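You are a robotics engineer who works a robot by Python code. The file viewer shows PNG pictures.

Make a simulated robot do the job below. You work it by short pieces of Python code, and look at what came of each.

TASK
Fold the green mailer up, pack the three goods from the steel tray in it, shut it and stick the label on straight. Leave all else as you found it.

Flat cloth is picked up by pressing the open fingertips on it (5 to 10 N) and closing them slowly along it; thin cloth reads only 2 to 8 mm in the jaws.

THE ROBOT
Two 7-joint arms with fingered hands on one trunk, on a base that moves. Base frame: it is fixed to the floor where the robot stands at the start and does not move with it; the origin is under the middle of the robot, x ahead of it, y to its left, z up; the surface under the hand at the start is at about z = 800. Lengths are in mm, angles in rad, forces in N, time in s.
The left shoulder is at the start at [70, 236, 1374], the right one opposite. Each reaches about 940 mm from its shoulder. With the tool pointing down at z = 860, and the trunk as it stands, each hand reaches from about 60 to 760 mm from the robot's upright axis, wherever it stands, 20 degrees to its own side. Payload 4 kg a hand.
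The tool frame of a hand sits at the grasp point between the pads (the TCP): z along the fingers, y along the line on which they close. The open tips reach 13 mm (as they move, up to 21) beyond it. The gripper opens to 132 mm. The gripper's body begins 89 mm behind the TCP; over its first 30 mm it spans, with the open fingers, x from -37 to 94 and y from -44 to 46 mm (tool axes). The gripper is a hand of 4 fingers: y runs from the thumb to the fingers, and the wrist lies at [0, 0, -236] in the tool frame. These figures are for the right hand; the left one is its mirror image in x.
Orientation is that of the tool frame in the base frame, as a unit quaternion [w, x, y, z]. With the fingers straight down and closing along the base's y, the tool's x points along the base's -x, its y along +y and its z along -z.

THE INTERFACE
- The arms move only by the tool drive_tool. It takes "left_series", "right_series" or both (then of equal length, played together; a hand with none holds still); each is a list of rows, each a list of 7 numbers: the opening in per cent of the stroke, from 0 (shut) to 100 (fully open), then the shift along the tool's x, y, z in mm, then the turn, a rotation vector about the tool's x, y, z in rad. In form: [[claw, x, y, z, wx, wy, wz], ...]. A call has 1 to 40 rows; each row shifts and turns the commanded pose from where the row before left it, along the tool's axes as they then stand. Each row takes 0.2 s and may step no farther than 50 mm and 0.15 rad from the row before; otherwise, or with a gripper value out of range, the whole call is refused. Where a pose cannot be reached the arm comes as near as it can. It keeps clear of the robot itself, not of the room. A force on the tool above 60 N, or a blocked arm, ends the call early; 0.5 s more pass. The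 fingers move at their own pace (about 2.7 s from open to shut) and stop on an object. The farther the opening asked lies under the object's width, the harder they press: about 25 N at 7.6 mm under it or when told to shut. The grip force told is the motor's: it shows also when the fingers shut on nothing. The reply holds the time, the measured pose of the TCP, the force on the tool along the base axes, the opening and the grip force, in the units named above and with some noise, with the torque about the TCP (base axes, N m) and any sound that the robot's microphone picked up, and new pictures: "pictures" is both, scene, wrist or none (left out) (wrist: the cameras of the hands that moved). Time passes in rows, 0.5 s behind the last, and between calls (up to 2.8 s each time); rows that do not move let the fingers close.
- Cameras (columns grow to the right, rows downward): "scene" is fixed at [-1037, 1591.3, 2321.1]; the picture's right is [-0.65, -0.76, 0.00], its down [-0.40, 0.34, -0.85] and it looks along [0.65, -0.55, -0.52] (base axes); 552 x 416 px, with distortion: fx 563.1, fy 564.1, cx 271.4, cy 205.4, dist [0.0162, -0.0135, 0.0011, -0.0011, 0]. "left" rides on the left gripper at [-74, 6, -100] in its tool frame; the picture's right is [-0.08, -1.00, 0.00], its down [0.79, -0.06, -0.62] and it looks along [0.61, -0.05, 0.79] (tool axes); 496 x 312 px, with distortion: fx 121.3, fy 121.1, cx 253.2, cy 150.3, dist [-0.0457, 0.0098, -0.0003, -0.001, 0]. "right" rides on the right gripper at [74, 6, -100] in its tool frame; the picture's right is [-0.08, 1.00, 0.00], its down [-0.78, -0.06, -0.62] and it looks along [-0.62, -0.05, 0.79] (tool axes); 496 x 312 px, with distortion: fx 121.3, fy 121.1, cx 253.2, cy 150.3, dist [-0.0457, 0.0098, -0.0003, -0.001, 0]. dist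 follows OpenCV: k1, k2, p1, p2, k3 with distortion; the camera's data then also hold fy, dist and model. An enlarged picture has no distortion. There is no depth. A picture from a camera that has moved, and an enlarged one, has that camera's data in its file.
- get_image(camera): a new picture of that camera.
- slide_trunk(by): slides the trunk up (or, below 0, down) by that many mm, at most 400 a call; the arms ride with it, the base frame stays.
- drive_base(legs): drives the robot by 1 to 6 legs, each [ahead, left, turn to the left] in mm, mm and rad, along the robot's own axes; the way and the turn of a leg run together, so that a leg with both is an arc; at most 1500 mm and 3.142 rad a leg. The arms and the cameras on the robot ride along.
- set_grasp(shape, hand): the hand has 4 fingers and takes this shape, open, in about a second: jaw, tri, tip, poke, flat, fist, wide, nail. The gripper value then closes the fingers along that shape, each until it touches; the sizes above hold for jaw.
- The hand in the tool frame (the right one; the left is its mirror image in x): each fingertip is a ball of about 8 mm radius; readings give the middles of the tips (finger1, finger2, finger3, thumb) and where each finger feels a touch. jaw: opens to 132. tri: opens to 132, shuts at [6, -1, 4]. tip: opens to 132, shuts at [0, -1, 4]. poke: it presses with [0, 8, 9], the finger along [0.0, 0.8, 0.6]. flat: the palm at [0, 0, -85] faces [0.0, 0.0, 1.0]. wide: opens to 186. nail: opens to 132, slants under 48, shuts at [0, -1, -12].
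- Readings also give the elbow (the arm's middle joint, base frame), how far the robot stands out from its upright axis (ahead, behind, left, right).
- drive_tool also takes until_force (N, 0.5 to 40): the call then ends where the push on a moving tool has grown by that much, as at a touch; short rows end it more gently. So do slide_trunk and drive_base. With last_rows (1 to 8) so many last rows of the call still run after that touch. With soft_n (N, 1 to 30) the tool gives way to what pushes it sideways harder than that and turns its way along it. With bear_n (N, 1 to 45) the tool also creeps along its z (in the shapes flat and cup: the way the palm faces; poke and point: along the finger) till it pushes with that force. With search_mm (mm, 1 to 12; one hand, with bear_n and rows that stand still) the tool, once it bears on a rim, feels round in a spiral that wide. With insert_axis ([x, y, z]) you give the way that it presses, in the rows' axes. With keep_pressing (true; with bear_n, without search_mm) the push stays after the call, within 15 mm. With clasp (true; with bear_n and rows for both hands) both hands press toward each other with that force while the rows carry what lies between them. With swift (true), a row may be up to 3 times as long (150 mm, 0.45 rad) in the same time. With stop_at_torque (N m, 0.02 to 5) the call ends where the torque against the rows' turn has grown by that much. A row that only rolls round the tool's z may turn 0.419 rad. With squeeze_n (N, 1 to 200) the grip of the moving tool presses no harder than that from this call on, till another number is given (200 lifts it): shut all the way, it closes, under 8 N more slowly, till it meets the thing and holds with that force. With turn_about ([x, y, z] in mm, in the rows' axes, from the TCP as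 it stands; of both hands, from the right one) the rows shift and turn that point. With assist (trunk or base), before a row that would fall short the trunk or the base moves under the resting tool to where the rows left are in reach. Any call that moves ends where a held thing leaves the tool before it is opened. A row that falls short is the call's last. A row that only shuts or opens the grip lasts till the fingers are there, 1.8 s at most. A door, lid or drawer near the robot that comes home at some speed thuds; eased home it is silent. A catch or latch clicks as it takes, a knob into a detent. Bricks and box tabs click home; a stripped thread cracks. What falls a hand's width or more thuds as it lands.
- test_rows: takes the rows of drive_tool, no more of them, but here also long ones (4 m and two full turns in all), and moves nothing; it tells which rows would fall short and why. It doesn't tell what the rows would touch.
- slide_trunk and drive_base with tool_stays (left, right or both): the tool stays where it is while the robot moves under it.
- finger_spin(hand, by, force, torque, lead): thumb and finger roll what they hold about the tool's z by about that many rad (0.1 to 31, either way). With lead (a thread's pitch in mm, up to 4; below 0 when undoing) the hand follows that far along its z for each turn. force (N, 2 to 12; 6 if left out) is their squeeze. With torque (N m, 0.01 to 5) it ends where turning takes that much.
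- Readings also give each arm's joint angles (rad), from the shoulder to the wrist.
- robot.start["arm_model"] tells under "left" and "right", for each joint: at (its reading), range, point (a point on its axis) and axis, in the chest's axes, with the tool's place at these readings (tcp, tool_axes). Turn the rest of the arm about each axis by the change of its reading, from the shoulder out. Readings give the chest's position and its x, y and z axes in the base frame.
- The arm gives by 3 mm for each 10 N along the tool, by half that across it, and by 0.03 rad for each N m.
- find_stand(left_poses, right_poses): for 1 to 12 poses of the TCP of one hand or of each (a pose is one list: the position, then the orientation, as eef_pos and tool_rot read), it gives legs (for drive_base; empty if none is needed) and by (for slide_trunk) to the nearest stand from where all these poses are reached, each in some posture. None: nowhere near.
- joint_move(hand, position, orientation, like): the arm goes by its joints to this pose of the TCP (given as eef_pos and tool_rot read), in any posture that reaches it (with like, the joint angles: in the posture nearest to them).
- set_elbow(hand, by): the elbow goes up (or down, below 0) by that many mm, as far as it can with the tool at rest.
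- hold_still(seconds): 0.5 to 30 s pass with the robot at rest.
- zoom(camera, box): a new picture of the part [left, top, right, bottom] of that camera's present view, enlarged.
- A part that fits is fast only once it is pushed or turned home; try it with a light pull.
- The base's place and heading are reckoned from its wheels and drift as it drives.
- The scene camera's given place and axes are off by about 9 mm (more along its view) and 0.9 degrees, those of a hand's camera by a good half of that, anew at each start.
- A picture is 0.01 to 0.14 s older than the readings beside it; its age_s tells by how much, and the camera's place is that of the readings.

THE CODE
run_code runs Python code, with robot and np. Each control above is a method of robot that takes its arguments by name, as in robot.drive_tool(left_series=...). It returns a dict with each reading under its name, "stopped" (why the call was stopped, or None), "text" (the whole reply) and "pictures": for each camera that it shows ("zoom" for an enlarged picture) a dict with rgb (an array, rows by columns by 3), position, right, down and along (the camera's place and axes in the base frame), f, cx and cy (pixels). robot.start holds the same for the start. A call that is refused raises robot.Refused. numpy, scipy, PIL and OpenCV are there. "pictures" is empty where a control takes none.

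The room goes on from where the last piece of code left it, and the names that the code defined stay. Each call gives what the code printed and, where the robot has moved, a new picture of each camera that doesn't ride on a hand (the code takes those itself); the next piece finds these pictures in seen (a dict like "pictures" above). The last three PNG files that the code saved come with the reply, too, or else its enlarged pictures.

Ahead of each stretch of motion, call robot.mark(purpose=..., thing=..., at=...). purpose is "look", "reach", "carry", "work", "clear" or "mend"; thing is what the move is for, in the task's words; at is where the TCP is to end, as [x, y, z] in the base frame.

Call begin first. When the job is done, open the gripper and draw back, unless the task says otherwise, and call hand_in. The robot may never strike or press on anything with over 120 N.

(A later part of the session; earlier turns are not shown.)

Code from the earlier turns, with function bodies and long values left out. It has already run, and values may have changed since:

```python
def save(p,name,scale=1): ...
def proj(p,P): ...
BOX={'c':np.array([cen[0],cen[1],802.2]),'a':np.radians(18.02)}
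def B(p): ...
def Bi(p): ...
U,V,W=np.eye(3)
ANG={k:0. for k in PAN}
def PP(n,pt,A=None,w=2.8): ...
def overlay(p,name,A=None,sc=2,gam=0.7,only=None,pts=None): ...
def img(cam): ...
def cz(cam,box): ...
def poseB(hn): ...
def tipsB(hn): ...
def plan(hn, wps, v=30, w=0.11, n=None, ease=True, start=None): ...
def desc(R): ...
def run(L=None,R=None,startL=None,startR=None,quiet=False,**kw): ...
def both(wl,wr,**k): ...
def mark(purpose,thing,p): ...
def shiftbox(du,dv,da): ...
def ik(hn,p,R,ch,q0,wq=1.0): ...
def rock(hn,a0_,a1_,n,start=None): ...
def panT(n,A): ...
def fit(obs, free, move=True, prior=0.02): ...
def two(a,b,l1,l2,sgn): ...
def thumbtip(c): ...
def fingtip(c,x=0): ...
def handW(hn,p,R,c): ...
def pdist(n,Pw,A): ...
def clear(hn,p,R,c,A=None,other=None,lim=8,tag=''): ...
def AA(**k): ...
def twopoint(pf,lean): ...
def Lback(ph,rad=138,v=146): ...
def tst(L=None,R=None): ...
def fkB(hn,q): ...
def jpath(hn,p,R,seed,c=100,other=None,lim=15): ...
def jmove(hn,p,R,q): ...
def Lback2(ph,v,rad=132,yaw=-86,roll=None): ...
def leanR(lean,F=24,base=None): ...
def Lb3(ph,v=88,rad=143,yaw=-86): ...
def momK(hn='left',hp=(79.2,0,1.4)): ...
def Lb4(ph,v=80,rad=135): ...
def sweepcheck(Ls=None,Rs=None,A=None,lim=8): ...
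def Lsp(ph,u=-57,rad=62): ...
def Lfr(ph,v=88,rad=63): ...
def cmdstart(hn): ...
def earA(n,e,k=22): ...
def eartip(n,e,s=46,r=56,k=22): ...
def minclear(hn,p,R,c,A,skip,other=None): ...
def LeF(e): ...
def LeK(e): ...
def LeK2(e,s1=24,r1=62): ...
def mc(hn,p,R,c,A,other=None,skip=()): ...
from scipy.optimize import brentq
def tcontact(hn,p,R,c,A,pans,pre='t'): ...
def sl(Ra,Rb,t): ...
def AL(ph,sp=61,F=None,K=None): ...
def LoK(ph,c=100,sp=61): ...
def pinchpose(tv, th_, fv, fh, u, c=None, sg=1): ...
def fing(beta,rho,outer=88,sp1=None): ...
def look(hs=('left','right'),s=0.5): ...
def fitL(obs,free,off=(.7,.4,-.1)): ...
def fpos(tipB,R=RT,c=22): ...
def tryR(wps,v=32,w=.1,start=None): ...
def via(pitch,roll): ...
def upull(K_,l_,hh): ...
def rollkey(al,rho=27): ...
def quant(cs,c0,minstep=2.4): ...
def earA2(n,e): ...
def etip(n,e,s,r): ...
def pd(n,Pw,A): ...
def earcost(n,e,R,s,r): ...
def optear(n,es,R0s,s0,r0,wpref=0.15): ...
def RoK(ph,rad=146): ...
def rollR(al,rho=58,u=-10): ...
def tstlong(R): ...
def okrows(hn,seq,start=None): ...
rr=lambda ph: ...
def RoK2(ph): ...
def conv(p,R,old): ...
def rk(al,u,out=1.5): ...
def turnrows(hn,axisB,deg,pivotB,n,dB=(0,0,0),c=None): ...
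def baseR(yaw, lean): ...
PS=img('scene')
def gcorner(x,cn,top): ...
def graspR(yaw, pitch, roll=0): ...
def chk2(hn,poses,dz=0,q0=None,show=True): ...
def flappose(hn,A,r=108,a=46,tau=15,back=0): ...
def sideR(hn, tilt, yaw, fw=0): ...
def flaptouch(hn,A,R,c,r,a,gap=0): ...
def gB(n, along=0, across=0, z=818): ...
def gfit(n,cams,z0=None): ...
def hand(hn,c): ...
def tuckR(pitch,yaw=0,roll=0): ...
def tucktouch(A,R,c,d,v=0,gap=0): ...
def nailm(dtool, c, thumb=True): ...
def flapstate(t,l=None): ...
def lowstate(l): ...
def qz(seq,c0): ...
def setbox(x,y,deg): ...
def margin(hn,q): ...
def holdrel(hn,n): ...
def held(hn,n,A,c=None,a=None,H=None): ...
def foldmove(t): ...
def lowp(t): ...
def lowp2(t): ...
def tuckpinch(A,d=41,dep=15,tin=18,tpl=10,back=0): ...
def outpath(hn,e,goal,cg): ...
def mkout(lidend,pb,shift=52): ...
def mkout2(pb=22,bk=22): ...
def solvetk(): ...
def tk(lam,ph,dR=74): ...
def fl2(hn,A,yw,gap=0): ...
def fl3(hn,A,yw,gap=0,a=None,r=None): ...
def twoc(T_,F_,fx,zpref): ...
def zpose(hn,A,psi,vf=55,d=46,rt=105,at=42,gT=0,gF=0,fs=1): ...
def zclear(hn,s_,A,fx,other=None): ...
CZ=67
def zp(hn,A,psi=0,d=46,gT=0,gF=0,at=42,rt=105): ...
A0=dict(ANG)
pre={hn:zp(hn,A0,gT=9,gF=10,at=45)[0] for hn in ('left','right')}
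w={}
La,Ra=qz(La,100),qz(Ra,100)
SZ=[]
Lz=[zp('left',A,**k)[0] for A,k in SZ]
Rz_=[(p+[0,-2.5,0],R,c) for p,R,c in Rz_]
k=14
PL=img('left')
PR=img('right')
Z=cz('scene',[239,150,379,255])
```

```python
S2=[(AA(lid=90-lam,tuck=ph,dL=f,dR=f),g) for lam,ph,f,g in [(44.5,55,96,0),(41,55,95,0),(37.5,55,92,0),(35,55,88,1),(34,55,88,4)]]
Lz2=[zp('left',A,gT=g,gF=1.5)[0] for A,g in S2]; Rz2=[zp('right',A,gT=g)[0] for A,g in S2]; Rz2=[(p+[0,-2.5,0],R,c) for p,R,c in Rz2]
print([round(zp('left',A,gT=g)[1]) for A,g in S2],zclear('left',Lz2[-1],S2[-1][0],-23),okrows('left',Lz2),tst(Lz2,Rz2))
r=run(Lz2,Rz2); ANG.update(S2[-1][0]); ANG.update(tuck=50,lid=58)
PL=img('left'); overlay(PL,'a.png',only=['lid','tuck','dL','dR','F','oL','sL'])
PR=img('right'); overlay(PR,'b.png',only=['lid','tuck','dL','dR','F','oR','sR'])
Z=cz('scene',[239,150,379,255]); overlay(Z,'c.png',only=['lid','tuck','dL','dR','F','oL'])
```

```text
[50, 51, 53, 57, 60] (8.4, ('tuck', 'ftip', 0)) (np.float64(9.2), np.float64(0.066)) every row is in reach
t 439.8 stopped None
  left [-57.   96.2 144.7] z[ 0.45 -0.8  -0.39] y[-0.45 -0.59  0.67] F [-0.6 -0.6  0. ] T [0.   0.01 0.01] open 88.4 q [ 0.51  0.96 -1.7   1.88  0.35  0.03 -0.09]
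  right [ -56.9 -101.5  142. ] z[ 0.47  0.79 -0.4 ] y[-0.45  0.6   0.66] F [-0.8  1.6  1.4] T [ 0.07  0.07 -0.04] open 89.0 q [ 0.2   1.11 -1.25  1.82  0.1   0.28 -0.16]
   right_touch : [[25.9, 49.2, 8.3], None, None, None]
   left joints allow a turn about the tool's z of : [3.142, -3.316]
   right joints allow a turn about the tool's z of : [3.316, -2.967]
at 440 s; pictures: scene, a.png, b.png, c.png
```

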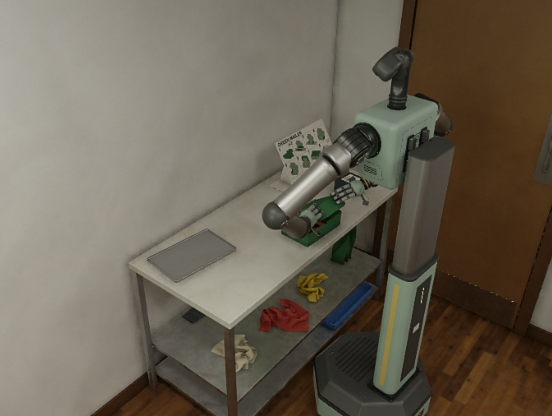

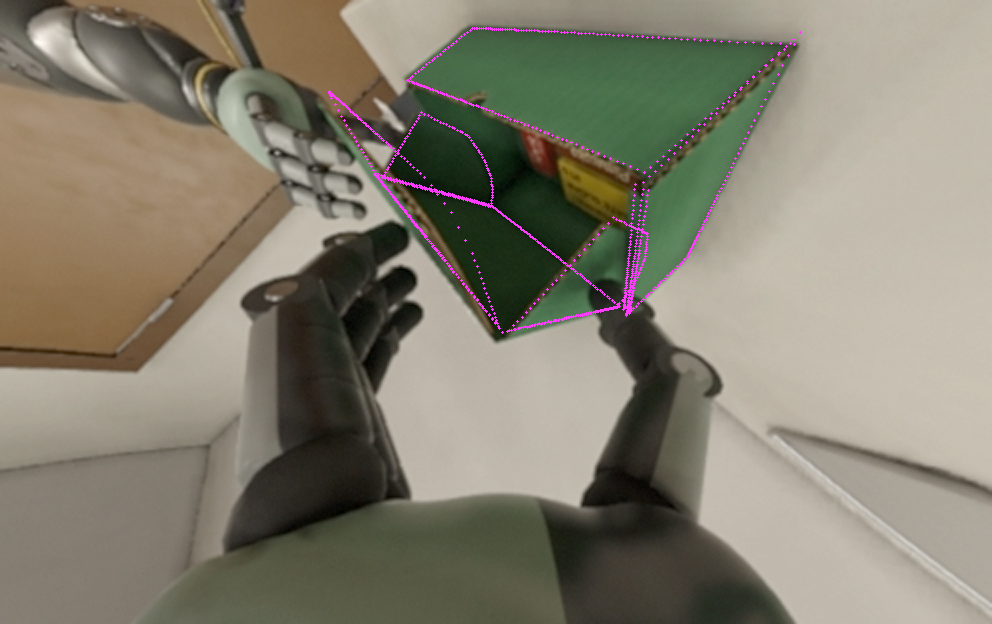

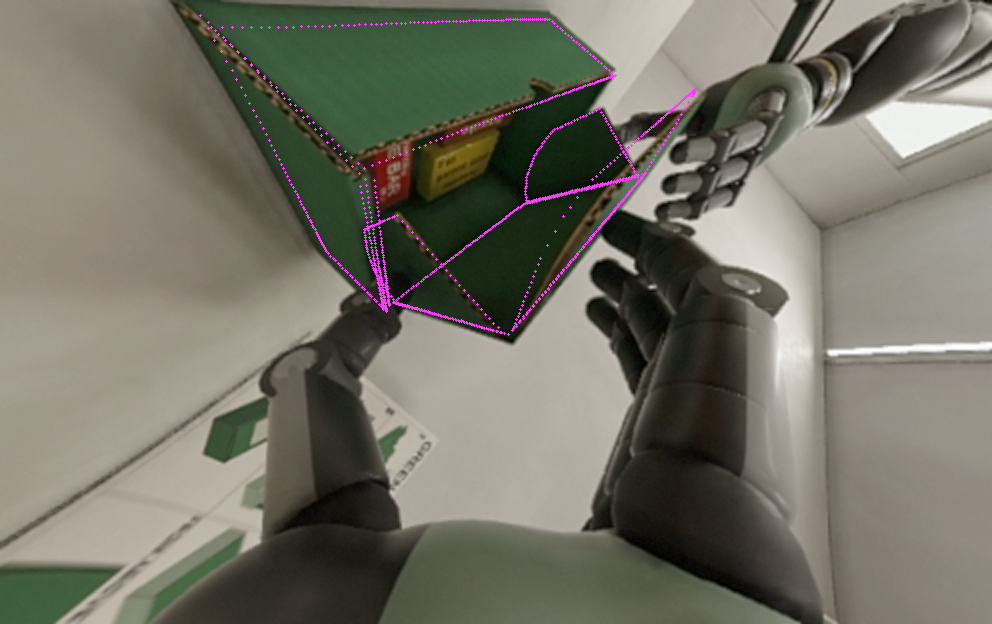

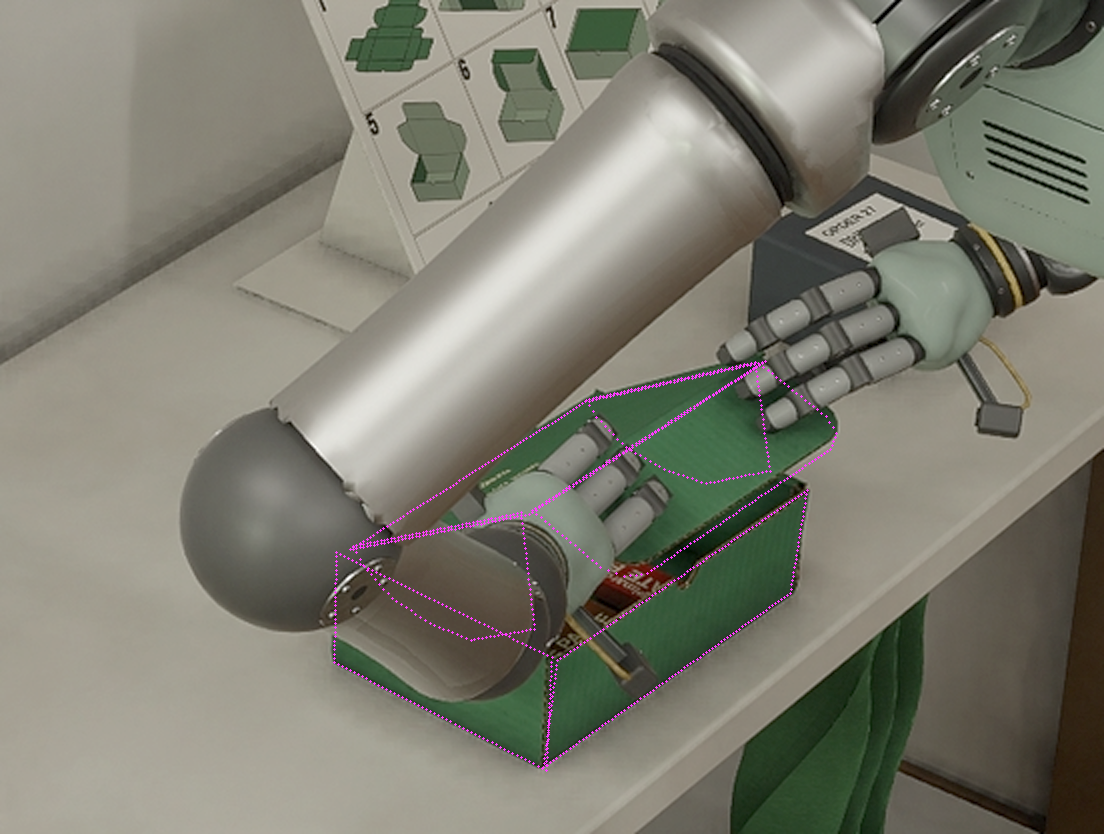

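```python
ANG.update(lid=56.7,tuck=45.5)
CB=67
def bpose(A,d=45,v=14,gF=0,gT=0,c=CB):
    F_=PP('tuck',(312+d,v),A,w=-8.2-gF); L=np.linalg.norm(fingtip(c)-thumbtip(c))
    rt=brentq(lambda r:np.linalg.norm(PP('lid',(157.5+r,v),A,w=-9-gT)-F_)-L,-20,150); T_=PP('lid',(157.5+rt,v),A,w=-9-gT)
    p,R,cc=twoc(T_,F_,0,-W*1.); return (p,R,c),rt
def bclear(s_,A,other=None): return mc('left',*s_,A,other=other,skip=[('tuck','ftip'),('tuck','f0'),('lid','ttip'),('lid','t0')])
g0,rt=bpose(ANG,gF=4,gT=6); print(g0[0],desc(g0[1]),rt)
p,R=poseB('left'); oth=(*poseB('right'),CZ)
wl=[(p+[-2,8,22],sl(R,g0[1],.12),CB),(np.array([-52,85,200.]),sl(R,g0[1],.5),CB),(g0[0]+[0,18,20],sl(R,g0[1],.9),CB),g0]
Lb_=plan('left',wl,v=25,w=.12); print(len(Lb_),okrows('left',Lb_),tst(L=Lb_)); print([mc('left',*s_,ANG,other=oth) for s_ in Lb_])
PB=[(33,52),(32.5,62),(32,72),(31,83),(30,92),(29,99),(27.5,103),(25,104),(22.5,104)]
for lam,ph in PB:
    A=AA(lid=90-lam,tuck=ph); s_,rt=bpose(A); print(lam,ph,round(rt),s_[0].round(),desc(s_[1]),bclear(s_,A),PP('tuck',(383,0),A,w=0).round(1))
print(PP('F',(-157,60),ANG,w=2.8),PP('K',(157.5,0),ANG,w=0))
```

```text
[-44.72  14.   161.95] z[-0.22  0.   -0.98] y[-0.98  0.    0.22] 97.21809133866492
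18 (np.float64(13.0), np.float64(0.106)) every row is in reach
[(2.2, ('dL', np.str_('ttip'))), (6.6, ('dL', np.str_('ttip'))), (9.2, ('dL', np.str_('ttip'))), (8.2, ('dL', np.str_('ttip'))), (6.6, ('dL', np.str_('ttip'))), (9.0, ('lid', np.str_('ttip'))), (13.6, ('lid', np.str_('ttip'))), (18.9, ('lid', np.str_('ttip'))), (23.1, ('lid', np.str_('ttip'))), (25.6, ('lid', np.str_('ttip'))), (27.1, ('lid', np.str_('ttip'))), (27.7, ('lid', np.str_('ttip'))), (27.3, ('lid', np.str_('ttip'))), (25.7, ('lid', np.str_('ttip'))), (22.9, ('lid', np.str_('ttip'))), (16.4, ('tuck', np.str_('ftip'))), (7.5, ('tuck', np.str_('ftip'))), (3.7, ('tuck', np.str_('ftip')))]
33 52 92 [-44.  14. 153.] z[-0.2   0.   -0.98] y[-0.98  0.    0.2 ] (20.4, ('lid', np.str_('t1'))) [-118.     0.   142.1]
32.5 62 88 [-43.  14. 147.] z[-0.13  0.   -0.99] y[-0.99  0.    0.13] (19.8, ('lid', np.str_('t1'))) [-113.6    0.   129. ]
32 72 84 [-40.  14. 141.] z[-0.08  0.   -1.  ] y[-1.    0.    0.08] (18.5, ('tuck', np.str_('f1'))) [-107.1    0.   117. ]
31 83 78 [-36.  14. 134.] z[-0.02  0.   -1.  ] y[-1.    0.    0.02] (16.0, ('tuck', np.str_('f1'))) [-98.    0.  104.2]
30 92 72 [-32.  14. 128.] z[ 0.02  0.   -1.  ] y[-1.   -0.   -0.02] (13.4, ('tuck', np.str_('f1'))) [-89.2   0.   94.9]
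29 99 67 [-28.  14. 123.] z[ 0.04  0.   -1.  ] y[-1.    0.   -0.04] (10.9, ('tuck', np.str_('f1'))) [-81.5   0.   88.4]
27.5 103 64 [-27.  14. 118.] z[ 0.07  0.   -1.  ] y[-1.    0.   -0.07] (9.4, ('tuck', np.str_('f1'))) [-77.    0.   82.7]
25 104 63 [-28.  14. 113.] z[ 0.11  0.   -0.99] y[-0.99  0.   -0.11] (9.0, ('tuck', np.str_('f1'))) [-75.7   0.   75.6]
22.5 104 63 [-29.  14. 109.] z[ 0.16  0.   -0.99] y[-0.99  0.   -0.16] (8.6, ('F', np.str_('ftip'))) [-75.4   0.   68.8]
[-83.73  60.    79.08] [80.6  0.  79.7]
at 440 s; pictures: scene
```

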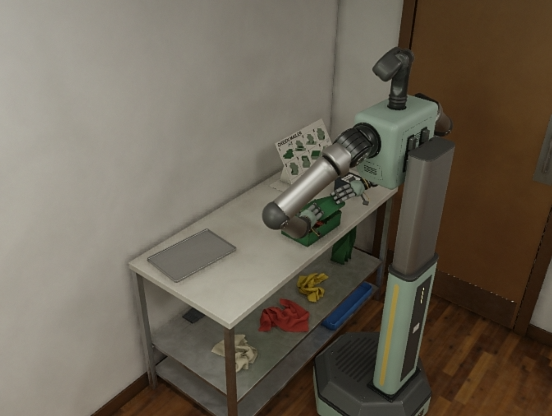

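```python
Lb_=plan('left',wl[:-1]+[(bpose(ANG,gF=6,gT=8)[0]),bpose(AA(lid=57,tuck=50),gT=2)[0]],v=25,w=.12)
mark('reach','tuck flap of the green mailer',Lb_[-1][0])
r=run(L=Lb_)
PL=img('left'); overlay(PL,'a.png',AA(lid=57,tuck=50),only=['lid','tuck','dL','F','oL','sL'])
PR=img('right'); overlay(PR,'b.png',AA(lid=57,tuck=50),only=['lid','tuck','dR','F','oR','sR'])
Z=cz('scene',[239,150,379,255]); overlay(Z,'c.png',AA(lid=57,tuck=50),only=['lid','tuck','dL','F','oL'])
```

```text
t 443.9 stopped None
  left [-44.4  14.5 153.5] z[-0.19  0.   -0.98] y[-0.98  0.    0.19] F [-0.4 -0.8  1. ] T [-0.02  0.06 -0.01] open 88.5 q [ 1.34  0.07 -1.89  1.47 -1.24 -0.01 -0.14]
  right [ -56.2 -101.1  140.5] z[ 0.47  0.79 -0.4 ] y[-0.45  0.6   0.66] F [-1.   1.1  1.1] T [0.03 0.06 0.02] open 88.4 q [ 0.2   1.11 -1.25  1.82  0.1   0.28 -0.16]
   left_touch : [None, None, [22.3, 48.3, 12.4], None]
   right_touch : [[26.3, 46.0, 9.1], None, None, None]
   left joints allow a turn about the tool's z of : [3.316, -3.142]
at 444 s; pictures: scene, a.png, b.png, c.png
```

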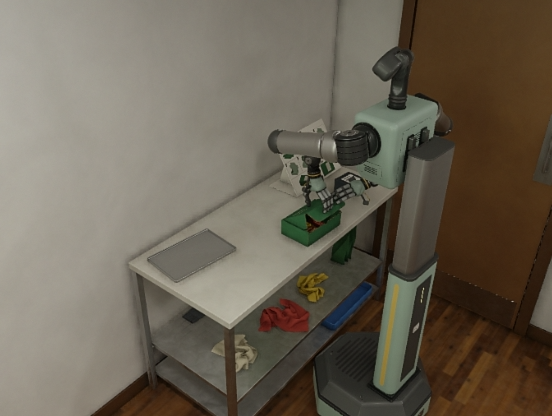

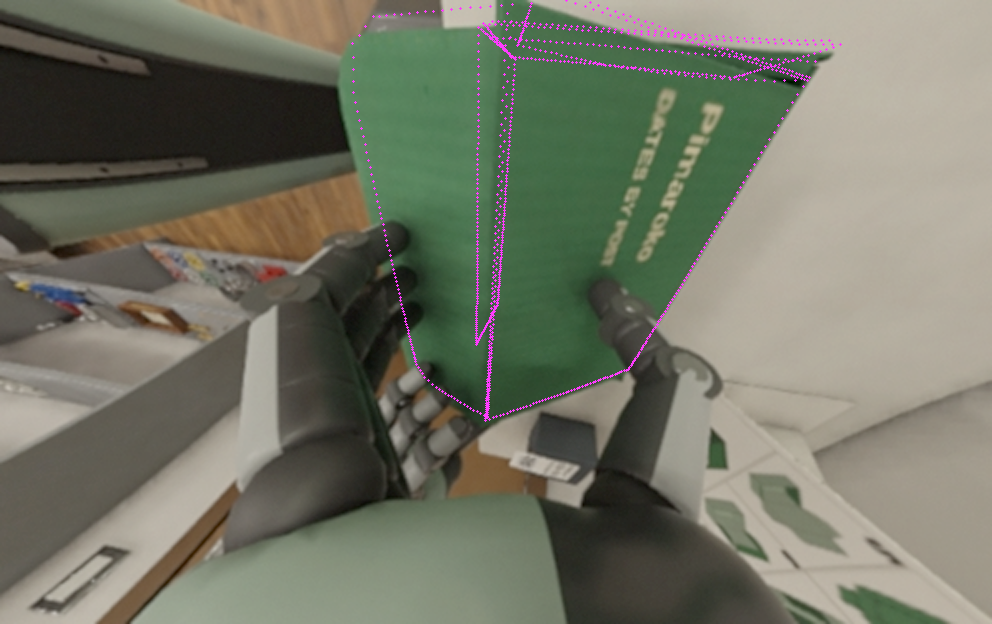

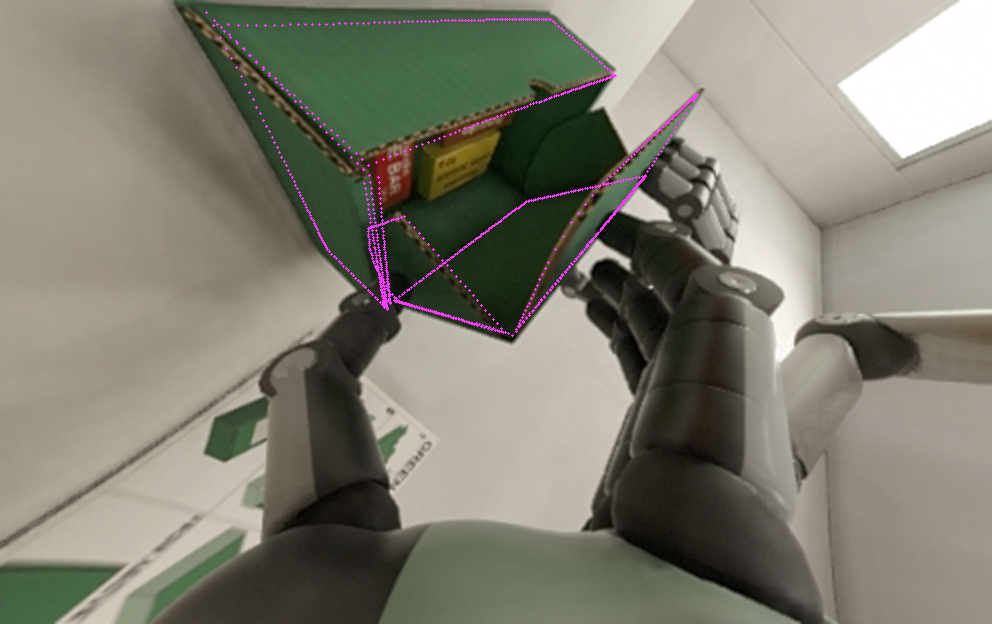

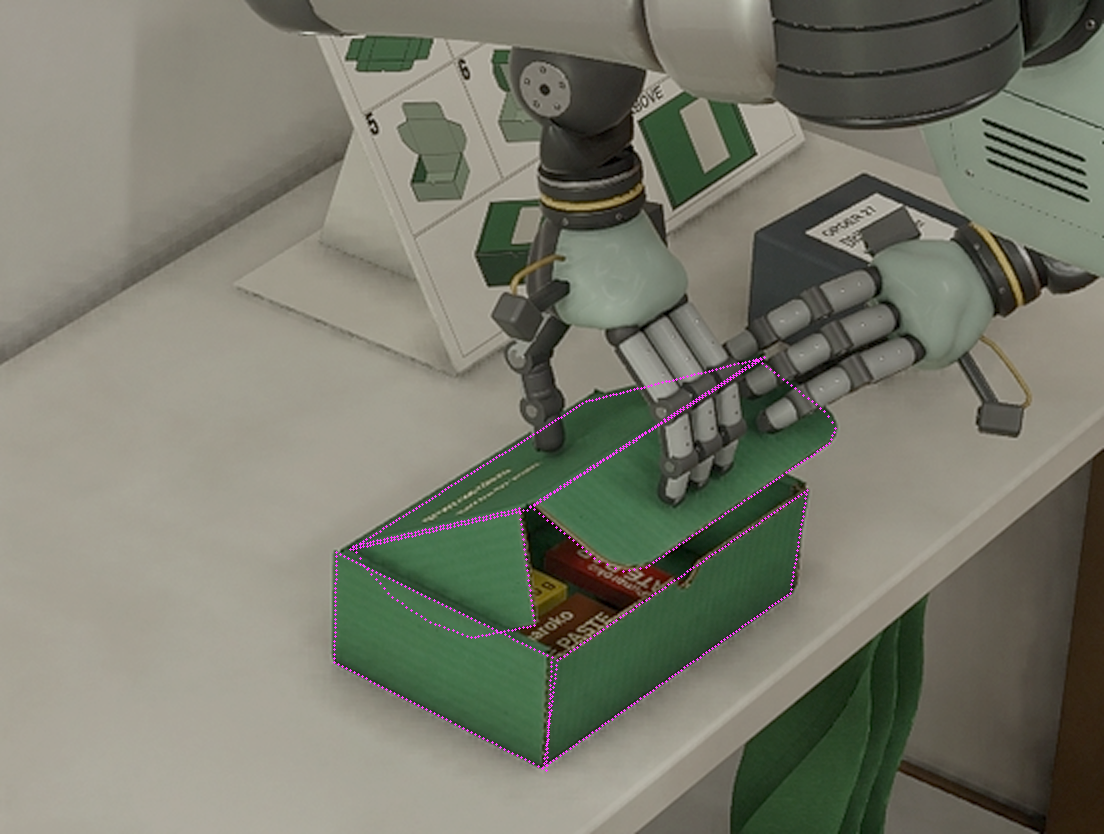

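```python
ANG.update(lid=57,tuck=50)
Rbs=tuckR(14,roll=15); tipbs=np.array([80.6+9.5+6,12,60.]); pbs=tipbs-Rbs@fingtip(100); print(pbs,desc(Rbs))
p,R=poseB('right')
wr=[(p+[-4,-14,14],R,CZ),(np.array([-35,-170,172.]),sl(R,Rbs,.3),72),(np.array([70,-185,170.]),sl(R,Rbs,.7),80),(np.array([140,-105,135.]),Rbs,92),(pbs+[14,-22,22],Rbs,100),(pbs,Rbs,100)]
Rb_=qz(plan('right',wr,v=32,w=.12),CZ); n_=len(Rb_)
As=[AA(lid=57+.5*t,tuck=50+14*t) for t in np.minimum(1,np.arange(1,n_+1)/8)]
Lb_=[bpose(A,gT=2)[0] for A in As]
print(n_,okrows('right',Rb_),tst(Lb_,Rb_)); print([mc('right',*b,A,other=a) for a,b,A in zip(Lb_,Rb_,As)])
card=Bi([790,-120,801]); print('card',card.round()); print([ (b[0]+b[1]@thumbtip(b[2])).round() for b in Rb_[8::2]]); chk2('right',Rb_[::3])
```

```text
[166.73  10.71  82.59] z[ 0.23  0.26 -0.94] y[-0.97  0.   -0.24]
23 (np.float64(30.4), np.float64(0.105)) every row is in reach
[(7.0, ('tuck', np.str_('ftip'))), (16.5, ('tuck', np.str_('ftip'))), (20.0, ('tuck', np.str_('ftip'))), (22.6, ('tuck', np.str_('ftip'))), (26.6, ('tuck', np.str_('ftip'))), (30.9, ('lid', np.str_('ftip'))), (28.6, ('lid', np.str_('ftip'))), (26.6, ('lid', np.str_('ftip'))), (29.5, ('lid', np.str_('ftip'))), (36.4, ('dR', np.str_('ftip'))), (42.9, ('dR', np.str_('ftip'))), (48.2, ('lid', np.str_('ftip'))), (48.3, ('lid', np.str_('ftip'))), (41.1, ('lid', np.str_('ftip'))), (31.6, ('lid', np.str_('ftip'))), (20.1, ('lid', np.str_('ftip'))), (15.2, ('lid', np.str_('ftip'))), (13.6, ('lid', np.str_('ftip'))), (16.2, ('lid', np.str_('ftip'))), (22.6, ('K', np.str_('ftip'))), (19.0, ('K', np.str_('ftip'))), (10.1, ('K', np.str_('f0'))), (5.4, ('K', np.str_('f0')))]
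card [ 231. -183.    0.]
[array([  56., -208.,  159.]), array([ 102., -208.,  165.]), array([ 142., -199.,  170.]), array([ 179., -158.,  161.]), array([ 210., -102.,  148.]), array([240., -53., 135.]), array([254.,  -5., 116.]), array([241.,  12.,  97.])]
   [ -59. -108.  148.] 0.0 [ 0.18  1.13 -1.21  1.83  0.07  0.29 -0.15] elbow [-353. -487.  484.] wrist [-169. -294.  242.]
   [ -52. -150.  168.] 0.0 [ 0.27  1.25 -1.17  1.88 -0.12  0.29 -0.28] elbow [-347. -506.  526.] wrist [-143. -332.  286.]
   [ -27. -173.  172.] 0.0 [ 0.43  1.25 -1.14  1.86 -0.4   0.21 -0.49] elbow [-327. -507.  536.] wrist [ -97. -341.  322.]
   [  25. -182.  171.] 0.0 [ 0.66  1.13 -1.17  1.76 -0.68  0.1  -0.68] elbow [-279. -490.  525.] wrist [ -30. -326.  350.]
   [  81. -182.  168.] 0.0 [ 0.9   0.98 -1.31  1.62 -0.85 -0.02 -0.87] elbow [-218. -462.  526.] wrist [  31. -293.  371.]
   [ 128. -125.  143.] 0.0 [ 1.04  0.72 -1.46  1.47 -0.89 -0.22 -1.  ] elbow [-147. -398.  517.] wrist [  75. -198.  361.]
   [168. -53. 120.] 0.0 [ 1.08  0.45 -1.51  1.22 -0.89 -0.27 -1.05] elbow [-102. -317.  502.] wrist [ 113. -115.  342.]
   [171.   6.  88.] 0.0 [ 1.02  0.28 -1.48  1.04 -0.85 -0.32 -1.1 ] elbow [ -96. -259.  478.] wrist [116. -55. 310.]
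at 444 s; pictures: scene
```

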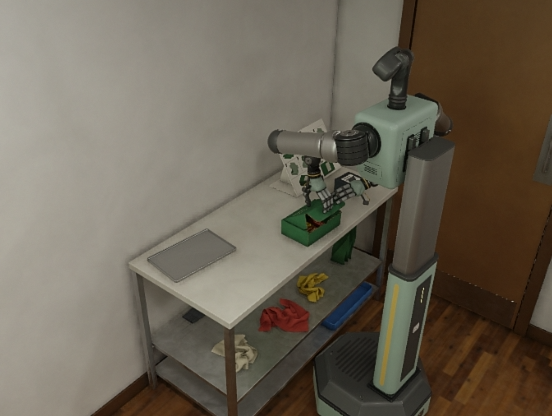

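```python
mark('reach','back wall of the green mailer',pbs)
r=run(Lb_,Rb_); ANG.update(As[-1]); print(tipsB('right').round(1),tipsB('left').round(1))
PL=img('left'); overlay(PL,'a.png',only=['lid','tuck','F','oL','sL'])
PR=img('right'); overlay(PR,'b.png',only=['lid','K','oR','sR'])
Z=cz('scene',[239,150,379,255]); overlay(Z,'c.png',only=['lid','tuck','dL','F','oL'])
```

```text
t 449.0 stopped None
  left [-42.2  15.4 147.6] z[-0.11  0.   -0.99] y[-0.99 -0.    0.11] F [-1.4 -0.1  2.7] T [-0.06  0.13 -0.02] open 88.2 q [ 1.35  0.07 -1.93  1.54 -1.2  -0.11 -0.08]
  right [166.9  10.5  84.5] z[ 0.24  0.25 -0.94] y[-0.97 -0.   -0.25] F [ 0.8 -0.4  0.2] T [ 0.06 -0.01 -0.03] open 131.9 q [ 1.01  0.29 -1.49  1.09 -0.84 -0.35 -1.08]
   left_touch : [None, [0.1, 49.3, 10.7], [22.4, 47.9, 11.2], None]
   left joints allow a turn about the tool's z of : [3.316, -3.142]
   right joints allow a turn about the tool's z of : [4.538, -2.618]
[[ 98.4 -10.7  55.7]
 [ 96.9  12.1  61.7]
 [ 94.6  34.2  67.5]
 [240.7  11.5  98.8]] [[-94.7  38.8 148.1]
 [-94.9  15.3 146.6]
 [-94.2  -8.2 148.8]
 [ 12.5  16.  139. ]]
at 449 s; pictures: scene, a.png, b.png, c.png
```

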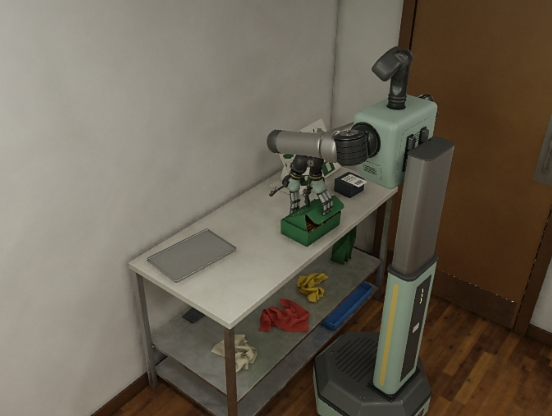

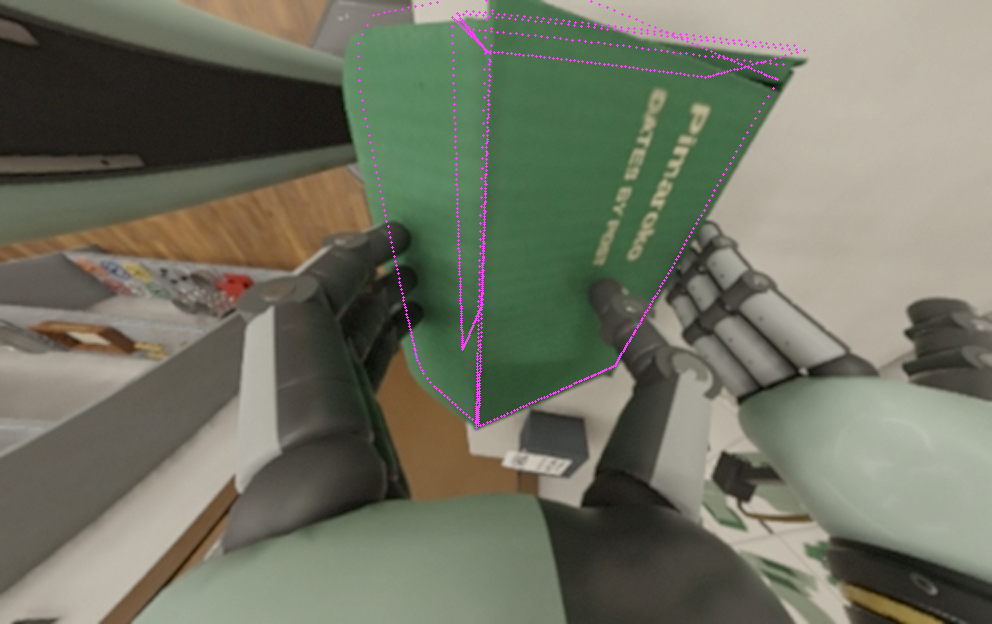

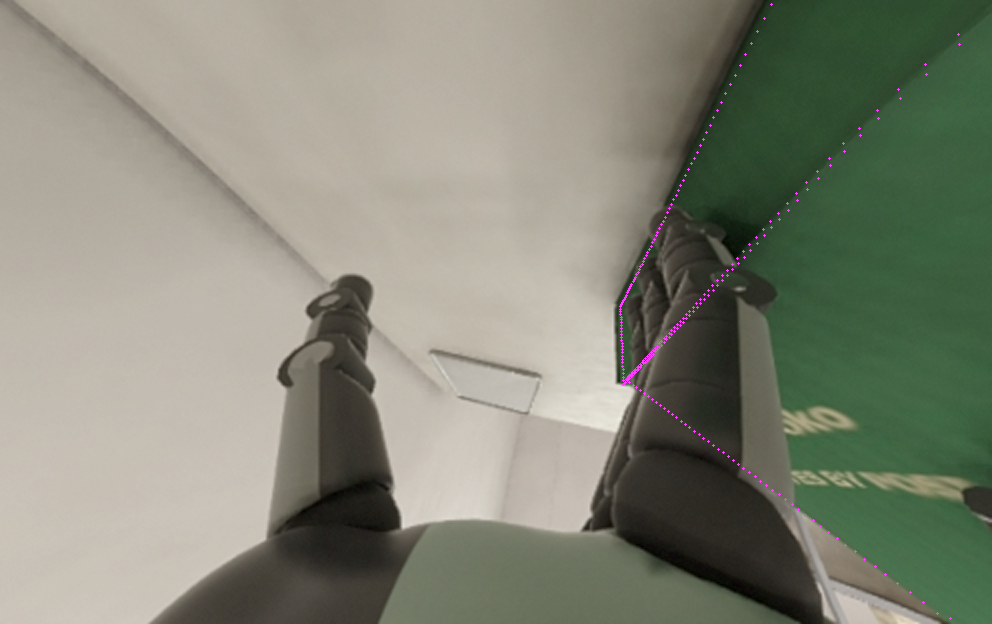

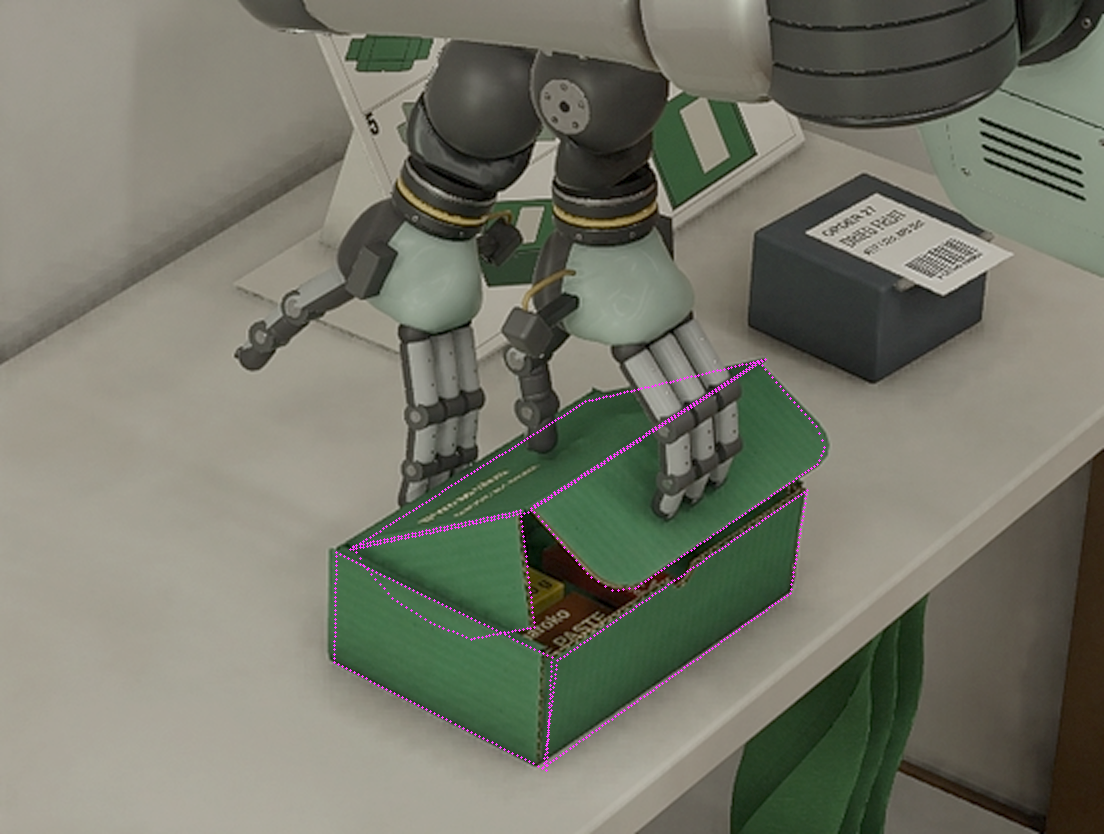

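```python
shiftbox(3,0,0)
PB=[(32.3,68),(32,74),(31.5,80),(31,86),(30.3,92),(29.6,97),(29,101),(28.6,103.5)]
As=[AA(lid=90-l,tuck=f) for l,f in PB]; Lb_=[bpose(A,gT=1)[0] for A in As]
p,R=poseB('right'); Rb_=[(p+[-min(2.5,1.3*(i+1)),0,0],R,100) for i in range(len(Lb_))]
print(okrows('left',Lb_),tst(Lb_,Rb_))
mark('work','tuck flap of the green mailer',bpose(AA(lid=67.5,tuck=104))[0][0])
r=run(Lb_,Rb_,startL=cmdstart('left')); ANG.update(As[-1]); print(tipsB('right').round(1),tipsB('left').round(1))
PL=img('left'); overlay(PL,'a.png',only=['lid','tuck','F','oL','sL'])
Z=cz('scene',[239,150,379,255]); overlay(Z,'b.png',only=['lid','tuck','dL','F','oL'])
c=proj(PS,B([-80,70,90]))[0]; Z3_=cz('scene',[c[0]-20,c[1]-18,c[0]+20,c[1]+12]); save(Z3_,'c.png',2)
```

```text
(np.float64(5.6), np.float64(0.032)) every row is in reach
t 451.1 stopped None
  left [-26.9  13.2 119.4] z[ 0.06  0.   -1.  ] y[-1.   -0.   -0.06] F [-5.4  0.5  2.2] T [ 0.01  0.17 -0.05] open 88.6 q [ 1.32  0.05 -1.99  1.54 -1.13 -0.3  -0.05]
  right [162.1  10.7  85.4] z[ 0.23  0.26 -0.94] y[-0.97 -0.   -0.24] F [ 4.  -0.5  1. ] T [-0.    0.05 -0.03] open 131.9 q [ 1.    0.3  -1.49  1.09 -0.84 -0.35 -1.08]
   left_touch : [[-22.5, 46.1, 7.9], [0.3, 45.5, 7.8], [21.9, 45.6, 7.6], None]
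   right_touch : [[21.9, 78.5, -18.0], None, [-22.3, 78.0, -7.0], None]
   left joints allow a turn about the tool's z of : [3.316, -3.142]
   right joints allow a turn about the tool's z of : [4.538, -2.618]
[[ 93.5 -10.4  56.7]
 [ 92.1  12.4  62.8]
 [ 91.9  34.2  67.5]
 [236.   11.8  99.5]] [[-78.8  36.6 111.3]
 [-78.2  13.5 111.6]
 [-78.5 -10.4 112. ]
 [ 28.5  13.8 119.9]]
at 451 s; pictures: scene, a.png, b.png, c.png
```

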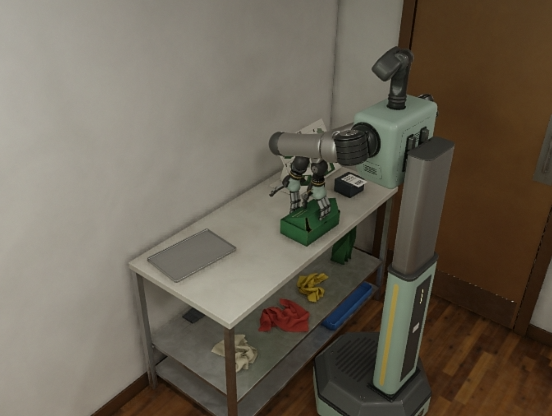

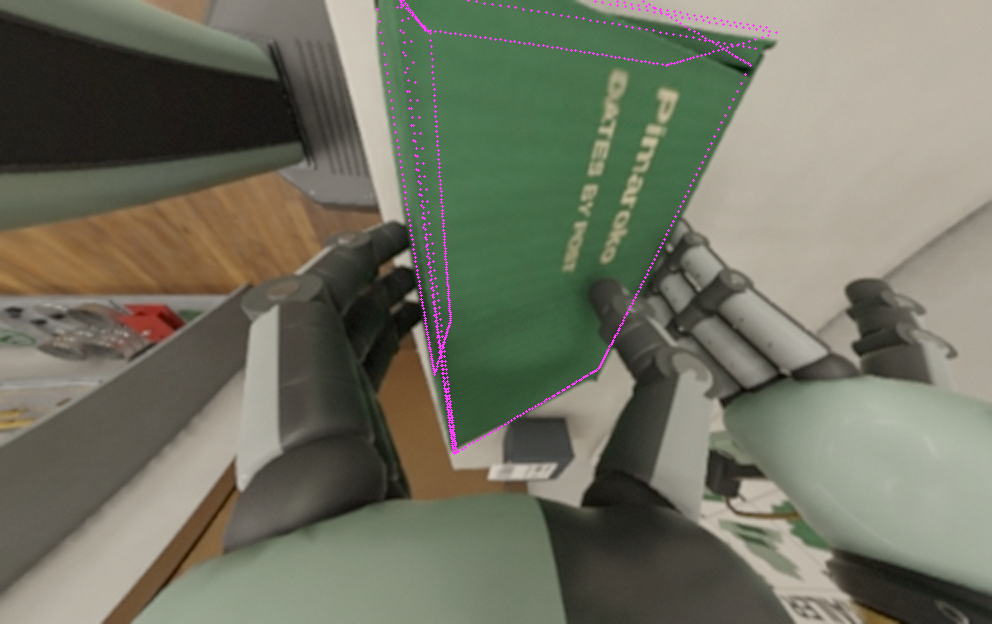

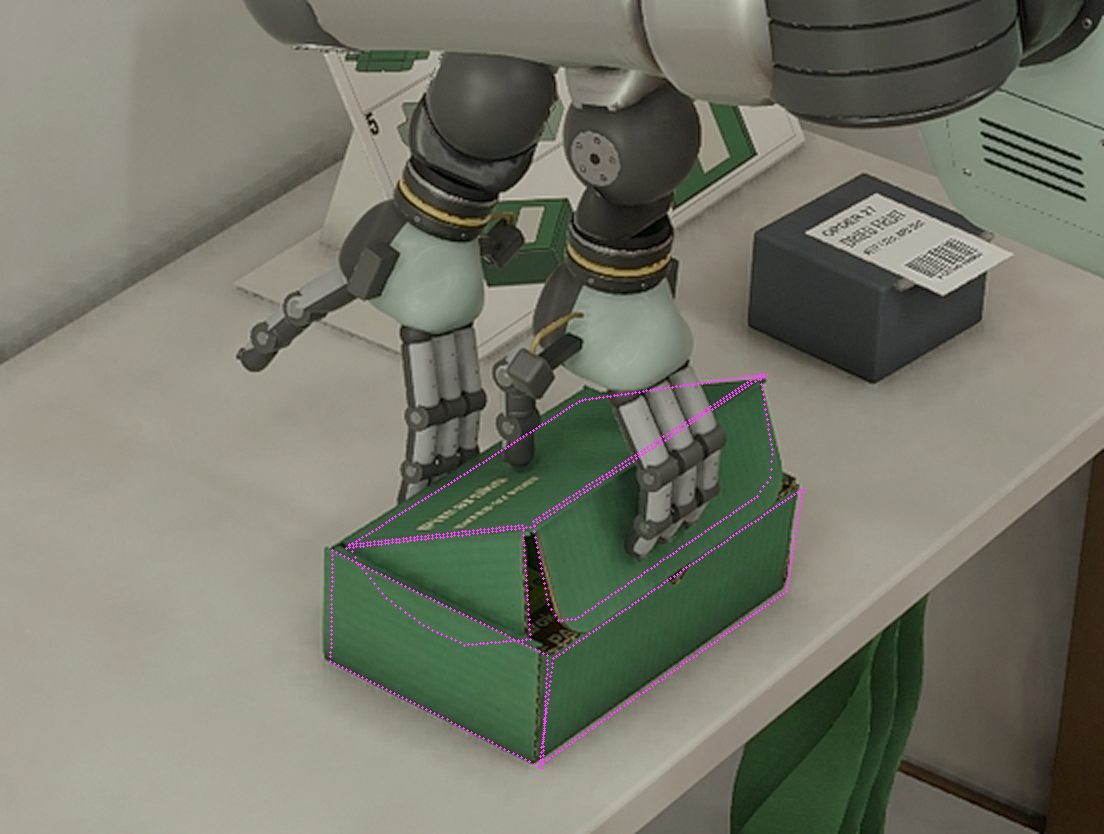

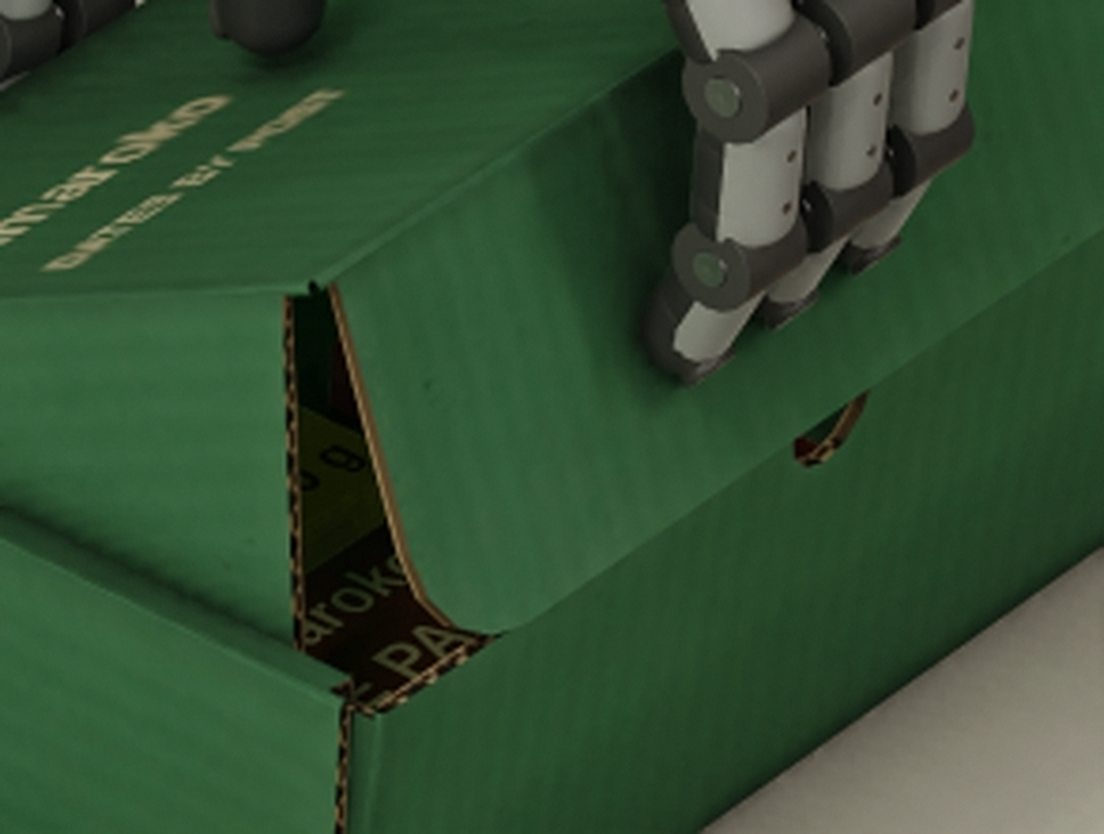

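```python
ANG.update(lid=62.5,tuck=93)
obs=[(Z,(536,762),'oL',(-80.7,123.5)),(Z,(324,657),'oL',(80.7,123.5)),(Z,(325,548),'oL',(80.7,202.5)),(Z,(797,483),'F',(-157,-121)),(Z,(784,590),'base',(-80,-122)),(Z,(763,379),'lid',(312,-112.5)),(Z,(783,468),'tuck',(364,-108)),
(Z3_,(332,287),'tuck',(312,108)),(Z3_,(405,562),'tuck',(364,108)),(Z3_,(497,635),'tuck',(383,88)),(Z3_,(312,286),'lid',(312,112.5)),(Z3_,(366,708),'F',(-157,121)),(Z3_,(338,700),'oL',(-80.7,202.5)),(Z3_,(289,297),'dL',(305,112.5))]
fit(obs,['lid','tuck','F','K']); print(BOX,np.degrees(BOX['a']))
print('tip',PP('tuck',(383,0),w=0).round(1),PP('tuck',(383,0),w=2.8).round(1),'wall',PP('F',(-157,60),w=0).round(1),PP('F',(-157,60),w=2.8).round(1))
Rm,t=panT('tuck',ANG); print(((tipsB('left')[:3]-t)@Rm-[312,0,0]).round(1)); Rm,t=panT('lid',ANG); print(((tipsB('left')[3]-t)@Rm-[157.5,0,0]).round(1))
overlay(Z3_,'a.png',only=['lid','tuck','dL','F','oL'])
c=proj(PS,B([-80,-85,90]))[0]; Z4_=cz('scene',[c[0]-14,c[1]-13,c[0]+14,c[1]+8]); save(Z4_,'b.png',2)
Z5_=cz('left',[150,0,250,130]); save(Z5_,'c.png',2)
```

```text
{'lid': np.float64(62.3), 'tuck': np.float64(94.4), 'F': np.float64(85.5), 'K': np.float64(92.1)} move [ 5.14 -0.3  -0.04] res [-0.5  1.2  0.  -0.1  0.5 -0.8 -0.4  1.  -0.3 -2.   2.9  3.2 -1.1 -1.7 -1.4 -0.8 -0.3  2.1  1.7 -1.   0.5  2.5 -0.2  0.4  1.2 -0.1 -0.4 -0.8]
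{'c': array([543.26,  27.8 , 800.9 ]), 'a': np.float64(0.14639711889908774)} 8.38793704579263
tip [-90.    0.   80.9] [-87.4   0.   79.9] wall [-86.6  60.   78.9] [-83.8  60.   79.1]
[[ 40.5  36.8  -5.4]
 [ 40.   13.7  -5. ]
 [ 39.7 -10.2  -5.4]]
[ 65.3  14.1 -11.9]
at 451 s; pictures: a.png, b.png, c.png
```

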